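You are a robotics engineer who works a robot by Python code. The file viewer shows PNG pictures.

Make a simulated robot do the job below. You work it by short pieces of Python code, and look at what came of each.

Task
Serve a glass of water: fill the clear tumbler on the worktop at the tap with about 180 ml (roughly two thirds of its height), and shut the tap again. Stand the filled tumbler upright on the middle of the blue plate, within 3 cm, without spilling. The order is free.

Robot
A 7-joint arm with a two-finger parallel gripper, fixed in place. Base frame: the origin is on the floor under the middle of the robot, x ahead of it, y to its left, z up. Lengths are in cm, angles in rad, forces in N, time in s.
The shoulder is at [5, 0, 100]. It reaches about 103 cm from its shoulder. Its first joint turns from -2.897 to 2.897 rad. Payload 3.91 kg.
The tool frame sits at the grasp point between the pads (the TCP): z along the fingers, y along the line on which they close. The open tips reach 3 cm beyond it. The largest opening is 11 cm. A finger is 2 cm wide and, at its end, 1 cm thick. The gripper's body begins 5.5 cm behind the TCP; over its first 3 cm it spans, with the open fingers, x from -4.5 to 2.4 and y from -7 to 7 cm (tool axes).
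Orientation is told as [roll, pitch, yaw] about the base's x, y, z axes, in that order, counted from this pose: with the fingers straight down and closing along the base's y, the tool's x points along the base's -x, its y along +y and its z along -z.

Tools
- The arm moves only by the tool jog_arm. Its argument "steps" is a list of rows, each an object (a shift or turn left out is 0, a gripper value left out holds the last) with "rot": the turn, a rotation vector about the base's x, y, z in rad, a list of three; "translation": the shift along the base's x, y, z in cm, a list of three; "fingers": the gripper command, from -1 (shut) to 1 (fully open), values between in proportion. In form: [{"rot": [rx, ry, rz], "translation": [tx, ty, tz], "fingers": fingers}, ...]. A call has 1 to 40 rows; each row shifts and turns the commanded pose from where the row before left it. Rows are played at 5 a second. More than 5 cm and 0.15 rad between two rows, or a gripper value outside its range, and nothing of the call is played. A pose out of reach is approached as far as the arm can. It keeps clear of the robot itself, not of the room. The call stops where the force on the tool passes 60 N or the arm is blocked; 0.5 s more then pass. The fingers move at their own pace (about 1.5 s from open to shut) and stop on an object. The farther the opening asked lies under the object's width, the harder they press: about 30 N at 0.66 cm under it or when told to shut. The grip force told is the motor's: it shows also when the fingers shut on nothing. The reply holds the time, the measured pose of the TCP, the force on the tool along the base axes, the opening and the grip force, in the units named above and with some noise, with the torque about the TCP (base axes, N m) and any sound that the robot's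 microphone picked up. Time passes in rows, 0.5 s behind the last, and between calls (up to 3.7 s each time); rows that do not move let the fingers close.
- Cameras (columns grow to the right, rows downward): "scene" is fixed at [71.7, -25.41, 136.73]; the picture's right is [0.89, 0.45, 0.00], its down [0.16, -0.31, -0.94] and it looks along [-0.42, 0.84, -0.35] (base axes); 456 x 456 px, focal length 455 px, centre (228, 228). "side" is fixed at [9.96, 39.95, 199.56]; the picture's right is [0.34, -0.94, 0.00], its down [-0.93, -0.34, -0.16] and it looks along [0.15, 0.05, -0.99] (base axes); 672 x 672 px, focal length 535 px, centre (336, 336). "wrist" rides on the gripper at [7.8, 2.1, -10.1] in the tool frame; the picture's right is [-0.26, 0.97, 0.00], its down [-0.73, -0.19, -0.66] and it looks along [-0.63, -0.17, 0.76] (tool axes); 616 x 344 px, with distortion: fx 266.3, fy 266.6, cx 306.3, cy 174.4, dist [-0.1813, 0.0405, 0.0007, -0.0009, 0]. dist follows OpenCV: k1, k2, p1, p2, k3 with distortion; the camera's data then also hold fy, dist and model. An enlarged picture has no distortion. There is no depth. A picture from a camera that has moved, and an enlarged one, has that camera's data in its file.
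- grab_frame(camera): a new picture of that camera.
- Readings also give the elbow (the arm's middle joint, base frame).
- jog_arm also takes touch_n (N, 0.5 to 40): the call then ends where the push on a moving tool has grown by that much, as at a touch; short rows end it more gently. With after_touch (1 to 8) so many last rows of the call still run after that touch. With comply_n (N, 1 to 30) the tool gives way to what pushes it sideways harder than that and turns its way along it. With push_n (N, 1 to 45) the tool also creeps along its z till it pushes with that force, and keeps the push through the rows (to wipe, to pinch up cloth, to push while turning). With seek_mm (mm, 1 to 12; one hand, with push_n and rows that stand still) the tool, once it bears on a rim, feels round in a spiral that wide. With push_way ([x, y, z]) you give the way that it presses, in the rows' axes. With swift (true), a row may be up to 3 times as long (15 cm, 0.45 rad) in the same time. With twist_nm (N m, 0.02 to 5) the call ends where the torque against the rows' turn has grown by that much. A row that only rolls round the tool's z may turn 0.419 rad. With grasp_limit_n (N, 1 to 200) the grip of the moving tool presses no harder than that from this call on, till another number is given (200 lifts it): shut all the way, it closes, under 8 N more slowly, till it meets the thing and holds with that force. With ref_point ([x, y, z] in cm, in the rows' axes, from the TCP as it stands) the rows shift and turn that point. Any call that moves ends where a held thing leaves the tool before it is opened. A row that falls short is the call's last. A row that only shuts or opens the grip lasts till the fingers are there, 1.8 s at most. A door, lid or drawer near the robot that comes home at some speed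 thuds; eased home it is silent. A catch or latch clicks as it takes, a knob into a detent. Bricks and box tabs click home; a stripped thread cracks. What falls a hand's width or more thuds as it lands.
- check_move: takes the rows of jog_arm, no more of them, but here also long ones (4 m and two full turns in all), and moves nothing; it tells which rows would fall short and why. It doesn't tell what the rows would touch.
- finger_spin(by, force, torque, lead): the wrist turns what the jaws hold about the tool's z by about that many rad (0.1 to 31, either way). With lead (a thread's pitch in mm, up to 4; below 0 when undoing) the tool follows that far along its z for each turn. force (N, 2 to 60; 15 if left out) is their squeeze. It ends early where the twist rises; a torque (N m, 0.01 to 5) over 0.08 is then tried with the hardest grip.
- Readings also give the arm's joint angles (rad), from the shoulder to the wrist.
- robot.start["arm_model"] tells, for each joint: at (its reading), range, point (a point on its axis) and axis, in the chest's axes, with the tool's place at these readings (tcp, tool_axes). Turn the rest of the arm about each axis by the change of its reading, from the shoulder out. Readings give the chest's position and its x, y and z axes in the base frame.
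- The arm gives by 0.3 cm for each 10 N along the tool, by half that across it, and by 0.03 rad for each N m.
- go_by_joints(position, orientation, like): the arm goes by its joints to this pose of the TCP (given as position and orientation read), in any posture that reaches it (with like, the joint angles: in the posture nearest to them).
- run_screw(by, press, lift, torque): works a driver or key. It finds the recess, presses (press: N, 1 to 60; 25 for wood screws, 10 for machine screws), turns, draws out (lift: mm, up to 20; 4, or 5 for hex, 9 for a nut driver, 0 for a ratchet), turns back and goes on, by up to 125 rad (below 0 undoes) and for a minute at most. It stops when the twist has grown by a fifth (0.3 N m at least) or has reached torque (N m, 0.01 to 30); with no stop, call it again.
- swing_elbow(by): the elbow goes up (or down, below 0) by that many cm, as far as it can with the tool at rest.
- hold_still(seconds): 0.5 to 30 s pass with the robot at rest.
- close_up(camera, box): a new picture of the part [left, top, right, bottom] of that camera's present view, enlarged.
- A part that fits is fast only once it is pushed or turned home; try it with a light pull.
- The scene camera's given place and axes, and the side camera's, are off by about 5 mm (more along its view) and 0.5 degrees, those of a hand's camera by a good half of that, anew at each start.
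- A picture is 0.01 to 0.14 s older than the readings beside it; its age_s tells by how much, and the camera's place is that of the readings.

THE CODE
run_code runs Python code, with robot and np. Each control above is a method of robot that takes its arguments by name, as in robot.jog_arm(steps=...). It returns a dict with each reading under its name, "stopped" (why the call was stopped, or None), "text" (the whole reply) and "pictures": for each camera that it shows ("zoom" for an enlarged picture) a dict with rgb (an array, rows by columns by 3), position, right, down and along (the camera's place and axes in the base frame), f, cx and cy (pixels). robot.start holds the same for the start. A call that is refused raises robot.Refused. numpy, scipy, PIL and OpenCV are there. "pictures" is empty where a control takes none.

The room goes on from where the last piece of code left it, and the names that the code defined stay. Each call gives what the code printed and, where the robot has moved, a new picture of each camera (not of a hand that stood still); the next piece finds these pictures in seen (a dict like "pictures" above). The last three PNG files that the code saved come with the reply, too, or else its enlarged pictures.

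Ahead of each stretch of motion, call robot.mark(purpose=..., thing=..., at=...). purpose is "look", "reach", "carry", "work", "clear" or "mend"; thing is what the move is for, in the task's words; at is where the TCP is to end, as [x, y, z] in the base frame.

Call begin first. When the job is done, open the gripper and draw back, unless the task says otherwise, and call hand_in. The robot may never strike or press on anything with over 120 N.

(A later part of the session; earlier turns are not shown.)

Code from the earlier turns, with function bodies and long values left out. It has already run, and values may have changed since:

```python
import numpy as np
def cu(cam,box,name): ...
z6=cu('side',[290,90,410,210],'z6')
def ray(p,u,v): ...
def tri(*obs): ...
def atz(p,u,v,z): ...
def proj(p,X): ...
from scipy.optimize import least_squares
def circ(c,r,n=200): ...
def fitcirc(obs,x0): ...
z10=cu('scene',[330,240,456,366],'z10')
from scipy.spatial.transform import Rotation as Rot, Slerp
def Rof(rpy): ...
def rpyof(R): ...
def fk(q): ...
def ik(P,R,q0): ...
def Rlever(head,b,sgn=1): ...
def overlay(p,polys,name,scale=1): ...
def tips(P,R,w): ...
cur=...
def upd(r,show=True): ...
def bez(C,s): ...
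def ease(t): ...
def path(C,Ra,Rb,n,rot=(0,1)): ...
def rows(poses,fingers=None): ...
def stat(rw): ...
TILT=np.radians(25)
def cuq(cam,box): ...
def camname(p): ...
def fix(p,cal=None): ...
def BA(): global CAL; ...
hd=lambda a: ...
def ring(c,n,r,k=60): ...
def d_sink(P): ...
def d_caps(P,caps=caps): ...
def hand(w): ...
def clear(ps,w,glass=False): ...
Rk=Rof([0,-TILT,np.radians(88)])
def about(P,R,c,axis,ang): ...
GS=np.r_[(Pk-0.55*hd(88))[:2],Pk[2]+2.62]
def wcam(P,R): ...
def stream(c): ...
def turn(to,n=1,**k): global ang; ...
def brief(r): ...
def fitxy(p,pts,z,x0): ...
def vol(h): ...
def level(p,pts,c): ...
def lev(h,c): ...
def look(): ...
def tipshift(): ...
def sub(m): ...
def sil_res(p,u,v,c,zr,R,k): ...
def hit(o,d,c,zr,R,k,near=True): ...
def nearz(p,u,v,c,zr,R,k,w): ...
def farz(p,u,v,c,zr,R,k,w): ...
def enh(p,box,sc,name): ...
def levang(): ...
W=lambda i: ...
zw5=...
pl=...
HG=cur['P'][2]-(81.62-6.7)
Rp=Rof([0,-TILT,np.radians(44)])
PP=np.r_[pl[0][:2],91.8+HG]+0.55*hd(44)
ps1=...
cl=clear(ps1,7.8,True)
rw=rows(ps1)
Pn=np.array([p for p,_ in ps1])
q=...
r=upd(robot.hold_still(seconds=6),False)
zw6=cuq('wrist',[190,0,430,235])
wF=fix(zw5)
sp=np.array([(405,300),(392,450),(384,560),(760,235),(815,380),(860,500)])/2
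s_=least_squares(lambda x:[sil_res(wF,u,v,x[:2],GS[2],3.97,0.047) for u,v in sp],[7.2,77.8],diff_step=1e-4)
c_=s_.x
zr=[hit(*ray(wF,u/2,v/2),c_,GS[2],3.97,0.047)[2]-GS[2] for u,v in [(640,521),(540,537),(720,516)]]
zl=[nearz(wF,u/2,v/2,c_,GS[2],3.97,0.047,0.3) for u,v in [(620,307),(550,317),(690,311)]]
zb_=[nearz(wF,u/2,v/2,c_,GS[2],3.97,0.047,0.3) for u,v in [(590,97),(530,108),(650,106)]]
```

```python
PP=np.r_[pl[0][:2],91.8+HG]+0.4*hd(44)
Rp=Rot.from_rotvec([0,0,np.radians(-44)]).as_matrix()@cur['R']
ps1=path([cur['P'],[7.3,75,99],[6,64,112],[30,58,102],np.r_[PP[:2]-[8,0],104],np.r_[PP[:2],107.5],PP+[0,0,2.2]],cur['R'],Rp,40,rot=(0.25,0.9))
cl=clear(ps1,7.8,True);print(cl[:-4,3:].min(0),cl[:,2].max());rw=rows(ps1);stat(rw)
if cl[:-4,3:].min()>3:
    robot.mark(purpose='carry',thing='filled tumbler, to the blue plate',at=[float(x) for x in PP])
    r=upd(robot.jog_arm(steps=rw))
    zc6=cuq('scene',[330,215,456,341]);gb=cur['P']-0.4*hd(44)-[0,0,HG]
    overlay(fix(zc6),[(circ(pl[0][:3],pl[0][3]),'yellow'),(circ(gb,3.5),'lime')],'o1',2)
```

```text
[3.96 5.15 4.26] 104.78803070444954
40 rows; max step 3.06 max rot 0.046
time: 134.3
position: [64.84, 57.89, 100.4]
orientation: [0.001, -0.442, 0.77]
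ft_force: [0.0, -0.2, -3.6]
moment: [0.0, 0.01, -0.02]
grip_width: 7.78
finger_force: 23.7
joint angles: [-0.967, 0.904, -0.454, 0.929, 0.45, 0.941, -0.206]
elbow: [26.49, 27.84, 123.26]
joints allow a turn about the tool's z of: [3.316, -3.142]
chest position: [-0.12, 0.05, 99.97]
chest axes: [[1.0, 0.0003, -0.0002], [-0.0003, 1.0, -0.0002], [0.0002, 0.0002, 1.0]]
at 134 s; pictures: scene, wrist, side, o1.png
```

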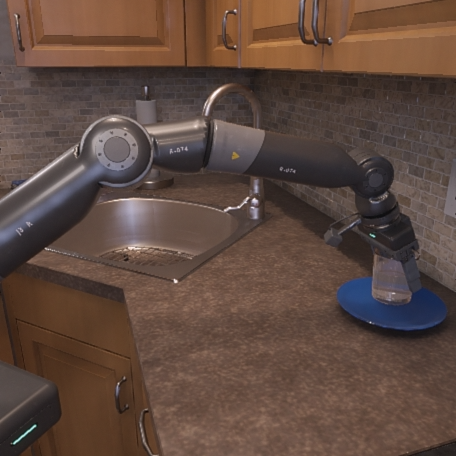

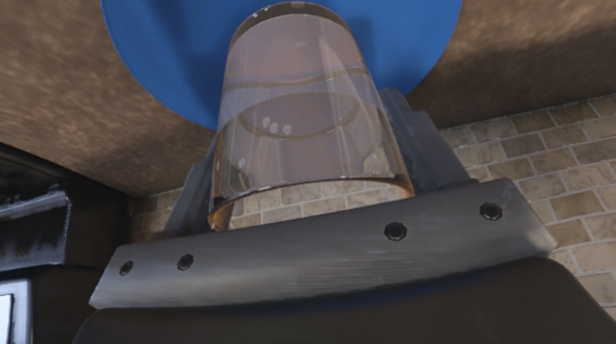

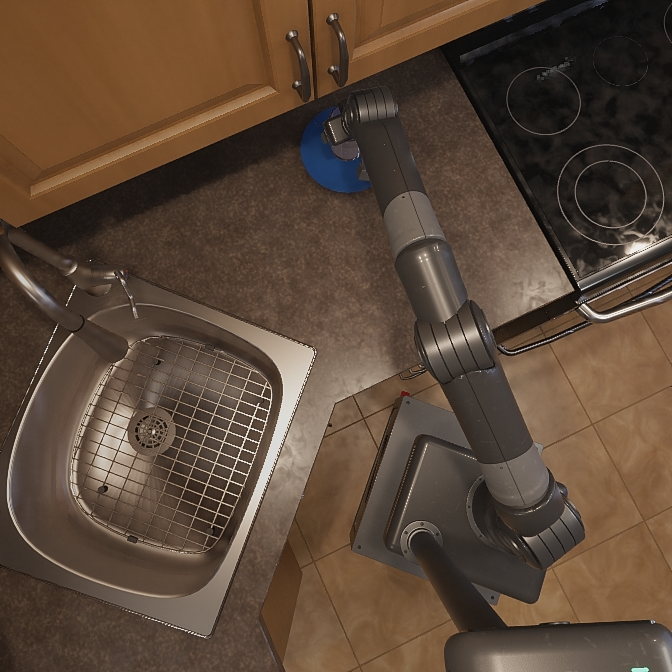

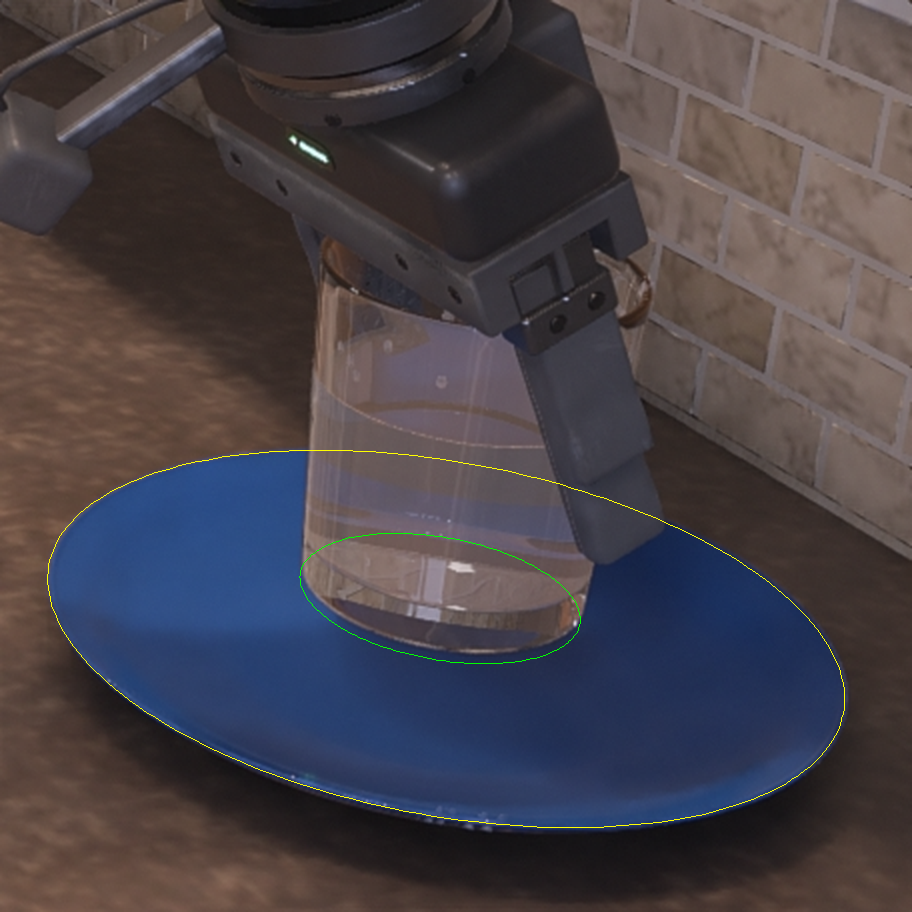

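```python
r=upd(robot.jog_arm(steps=[{'translation':[-0.04,-0.05,-0.3]}]*3+[{'translation':[0,0,-0.16]}]*14,touch_n=5.5))
r=upd(robot.hold_still(seconds=0.8),False);print(r['mean force'],r['position'])
```

```text
time: 137.9
position: [64.68, 57.57, 98.28]
orientation: [0.0, -0.443, 0.769]
ft_force: [-0.9, 0.1, -4.7]
moment: [-0.03, -0.01, 0.01]
grip_width: 7.78
finger_force: 23.5
joint angles: [-0.969, 0.909, -0.442, 0.976, 0.45, 0.89, -0.218]
elbow: [26.63, 28.18, 123.2]
joints allow a turn about the tool's z of: [3.491, -3.316]
chest position: [-0.12, 0.05, 99.97]
chest axes: [[1.0, 0.0003, -0.0002], [-0.0003, 1.0, -0.0002], [0.0002, 0.0002, 1.0]]
stopped in row 16: the force on the tool changed by as much as was asked; the commanded pose now lies on the row's line, as far along as the tool got
[0.24, -0.1, -3.49] [64.64, 57.56, 98.28]
at 139 s; pictures: scene, wrist, side
```

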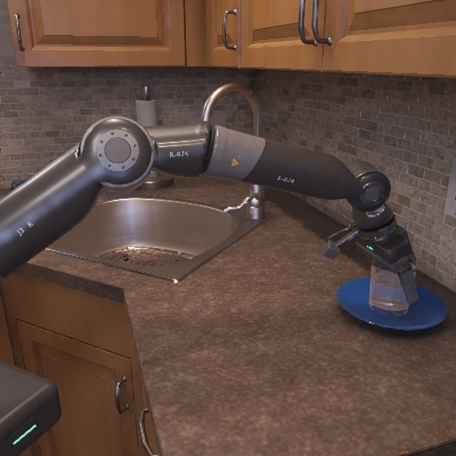

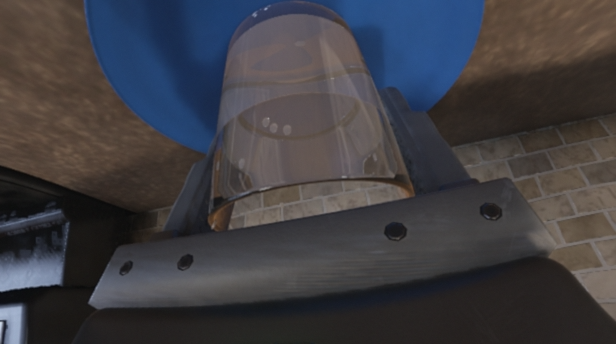

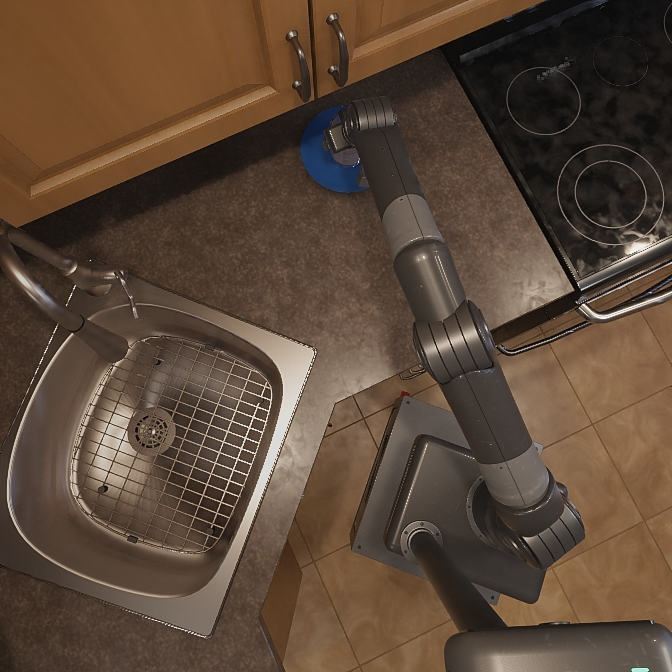

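```python
r=upd(robot.jog_arm(steps=[{'translation':[0,0,-0.14]},{},{},{}]),False);print(r['mean force'],r['position'])
if r['mean force'][2]>-2.5:
    end=cur['P']-22*hd(44)+[0,0,10]
    robot.mark(purpose='clear',thing='filled tumbler',at=[float(x) for x in end])
    r=upd(robot.jog_arm(steps=[{'fingers':1}]),False);print(r['grip_width'],r['stopped'])
    if r['grip_width']>10.5:
        rw=rows(path([cur['P'],cur['P']-10*cur['R'][:,2],end],cur['R'],cur['R'],14));stat(rw)
        r=upd(robot.jog_arm(steps=rw))
        zf1=cuq('scene',[330,215,456,341]);zf2=cuq('side',[290,85,410,205]);zf3=cuq('scene',[165,140,285,260])
        overlay(fix(zf1),[(circ(pl[0][:3],pl[0][3]),'yellow')],'o1',2);overlay(fix(zf2),[(circ(pl[0][:3],pl[0][3]),'yellow')],'o2',1.3);overlay(zf3,[],'o3',1.5)
        print(levang()[:2])
```

```text
[-0.51, -0.13, -0.05] [64.64, 57.57, 98.28]
11.01 None
14 rows; max step 2.82 max rot 0.0
time: 144.2
position: [48.92, 42.35, 108.23]
orientation: [0.001, -0.439, 0.77]
ft_force: [-0.6, 0.0, 1.1]
moment: [-0.03, -0.03, 0.0]
grip_width: 11.01
finger_force: 0.1
joint angles: [-1.225, 0.286, -0.553, 1.749, 0.255, 0.717, -0.201]
elbow: [11.99, 13.54, 139.6]
joints allow a turn about the tool's z of: [3.84, -2.967]
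chest position: [-0.13, 0.04, 99.97]
chest axes: [[1.0, 0.0003, 0.0], [-0.0003, 1.0, -0.0001], [0.0, 0.0001, 1.0]]
(0.03, 0.97)
at 144 s; pictures: scene, wrist, side, o1.png, o2.png, o3.png
```

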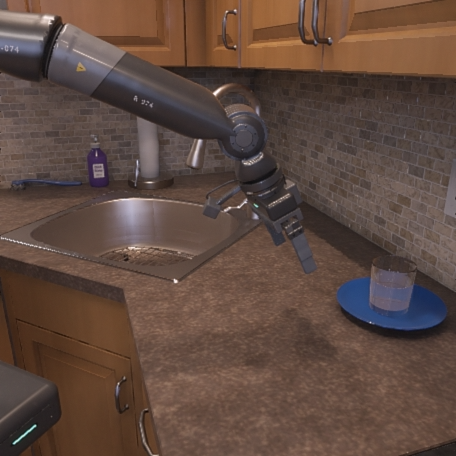

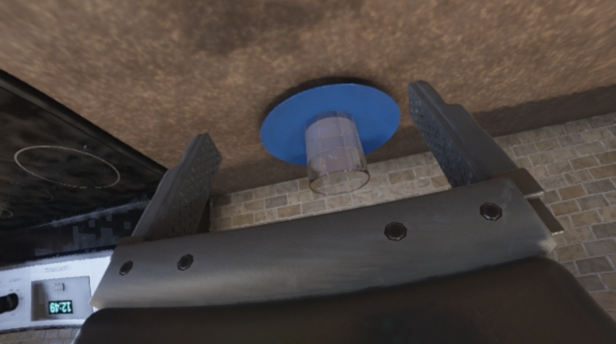

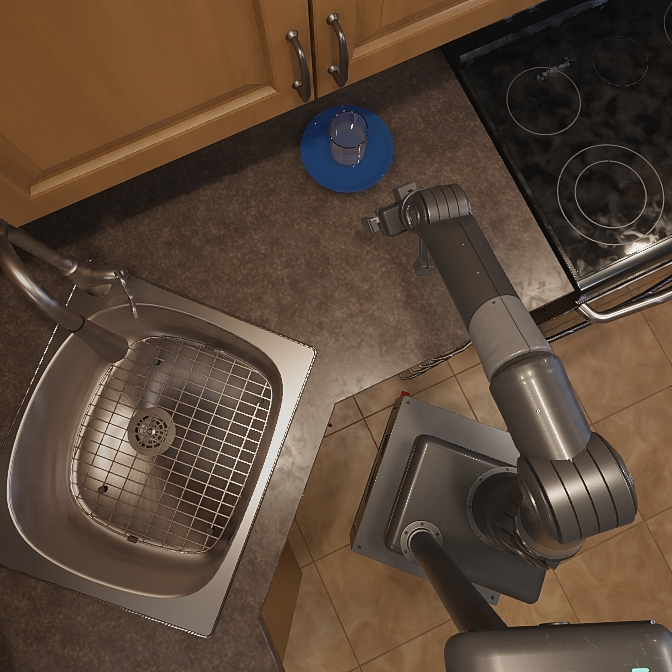

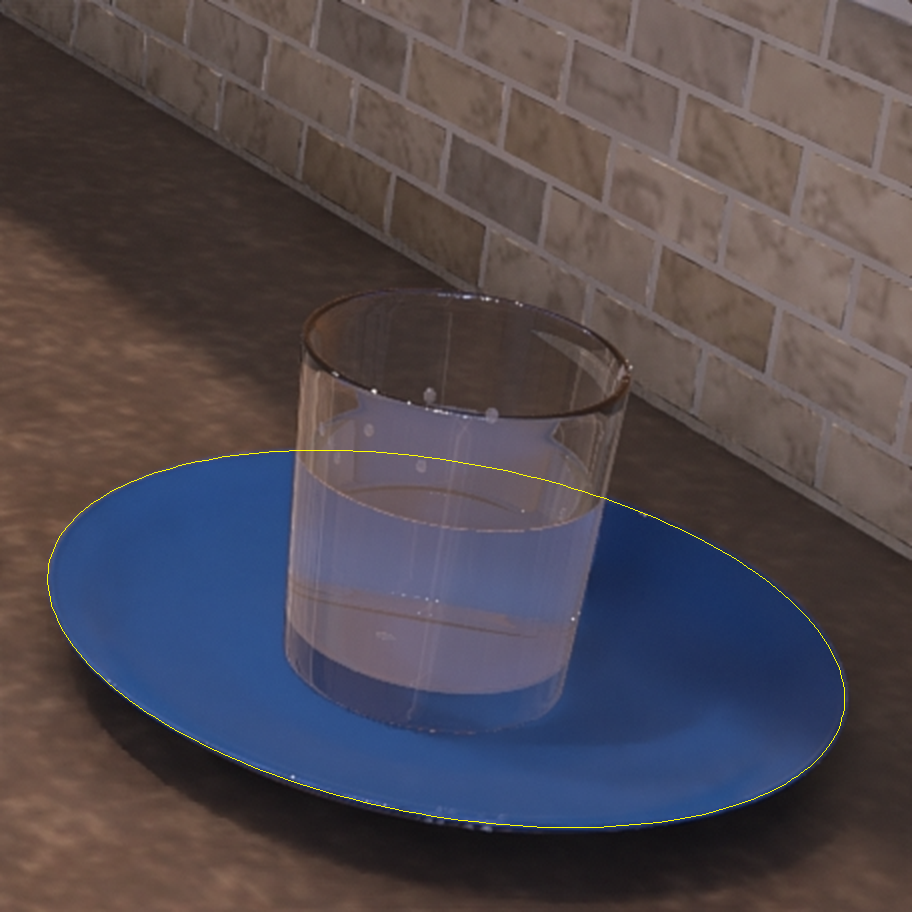

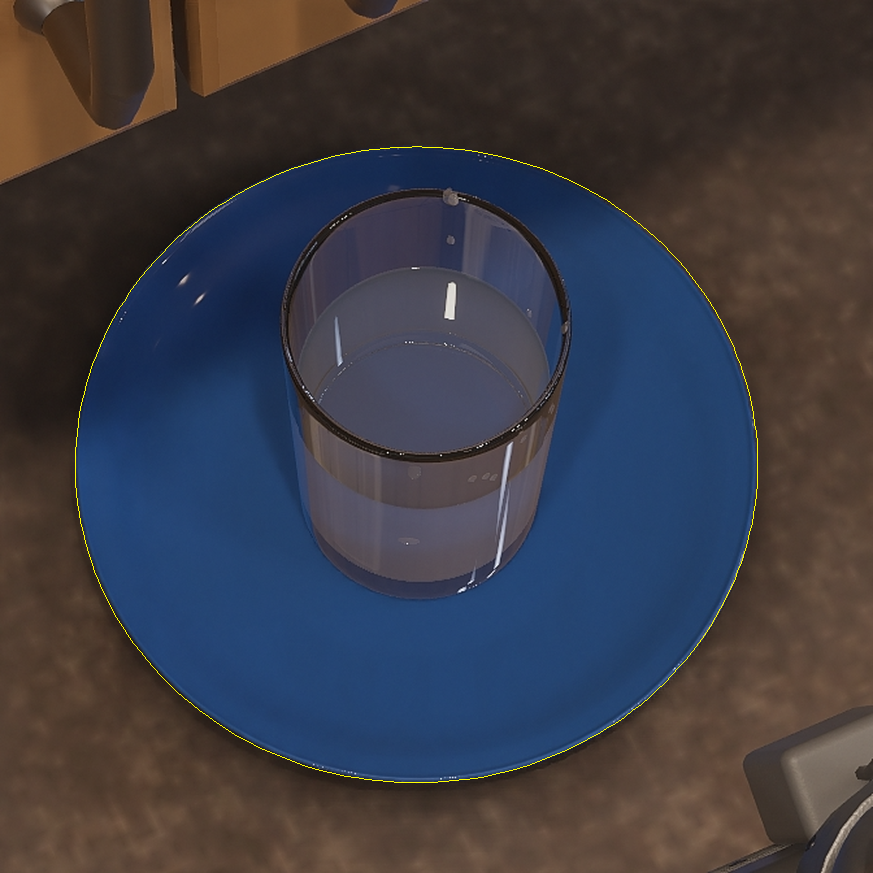

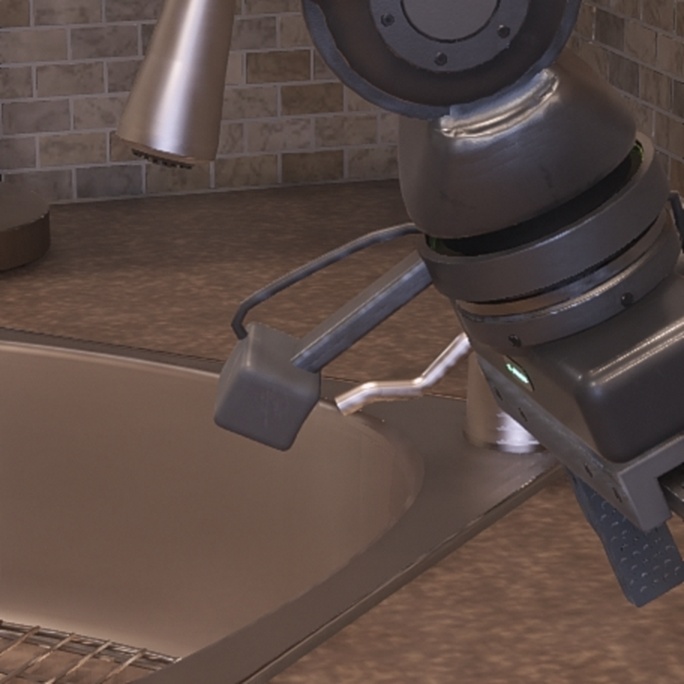

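```python
f=fitcirc([(fix(zf1),np.array([(303,335),(420,288),(632,372),(520,421),(374,397),(560,314)])/2),(fix(zf2),np.array([(281,322),(425,188),(572,320),(425,462),(325,227),(530,420)])/1.3)],[64.5,57.5,101,4])[0]
print(f,'offset',np.linalg.norm(f[:2]-pl[0][:2]))
zl=nearz(fix(zf1),440/2,528/2,f[:2],f[2],3.97,0.047,0.3);zb_=nearz(fix(zf1),420/2,689/2,f[:2],f[2],3.97,0.047,0.3);print(zl,zb_,vol(zl-zb_),(9.25+zl)/9.25)
```

```text
[ 64.34  57.33 101.04   4.  ] offset 0.3011949734770245
-3.2605673281552754 -7.95946068220843 173.48558600712852 0.6475062347940242
at 144 s; pictures: none, as the robot has not moved
```

Request:
hand_in()

```text
Handed in.
```

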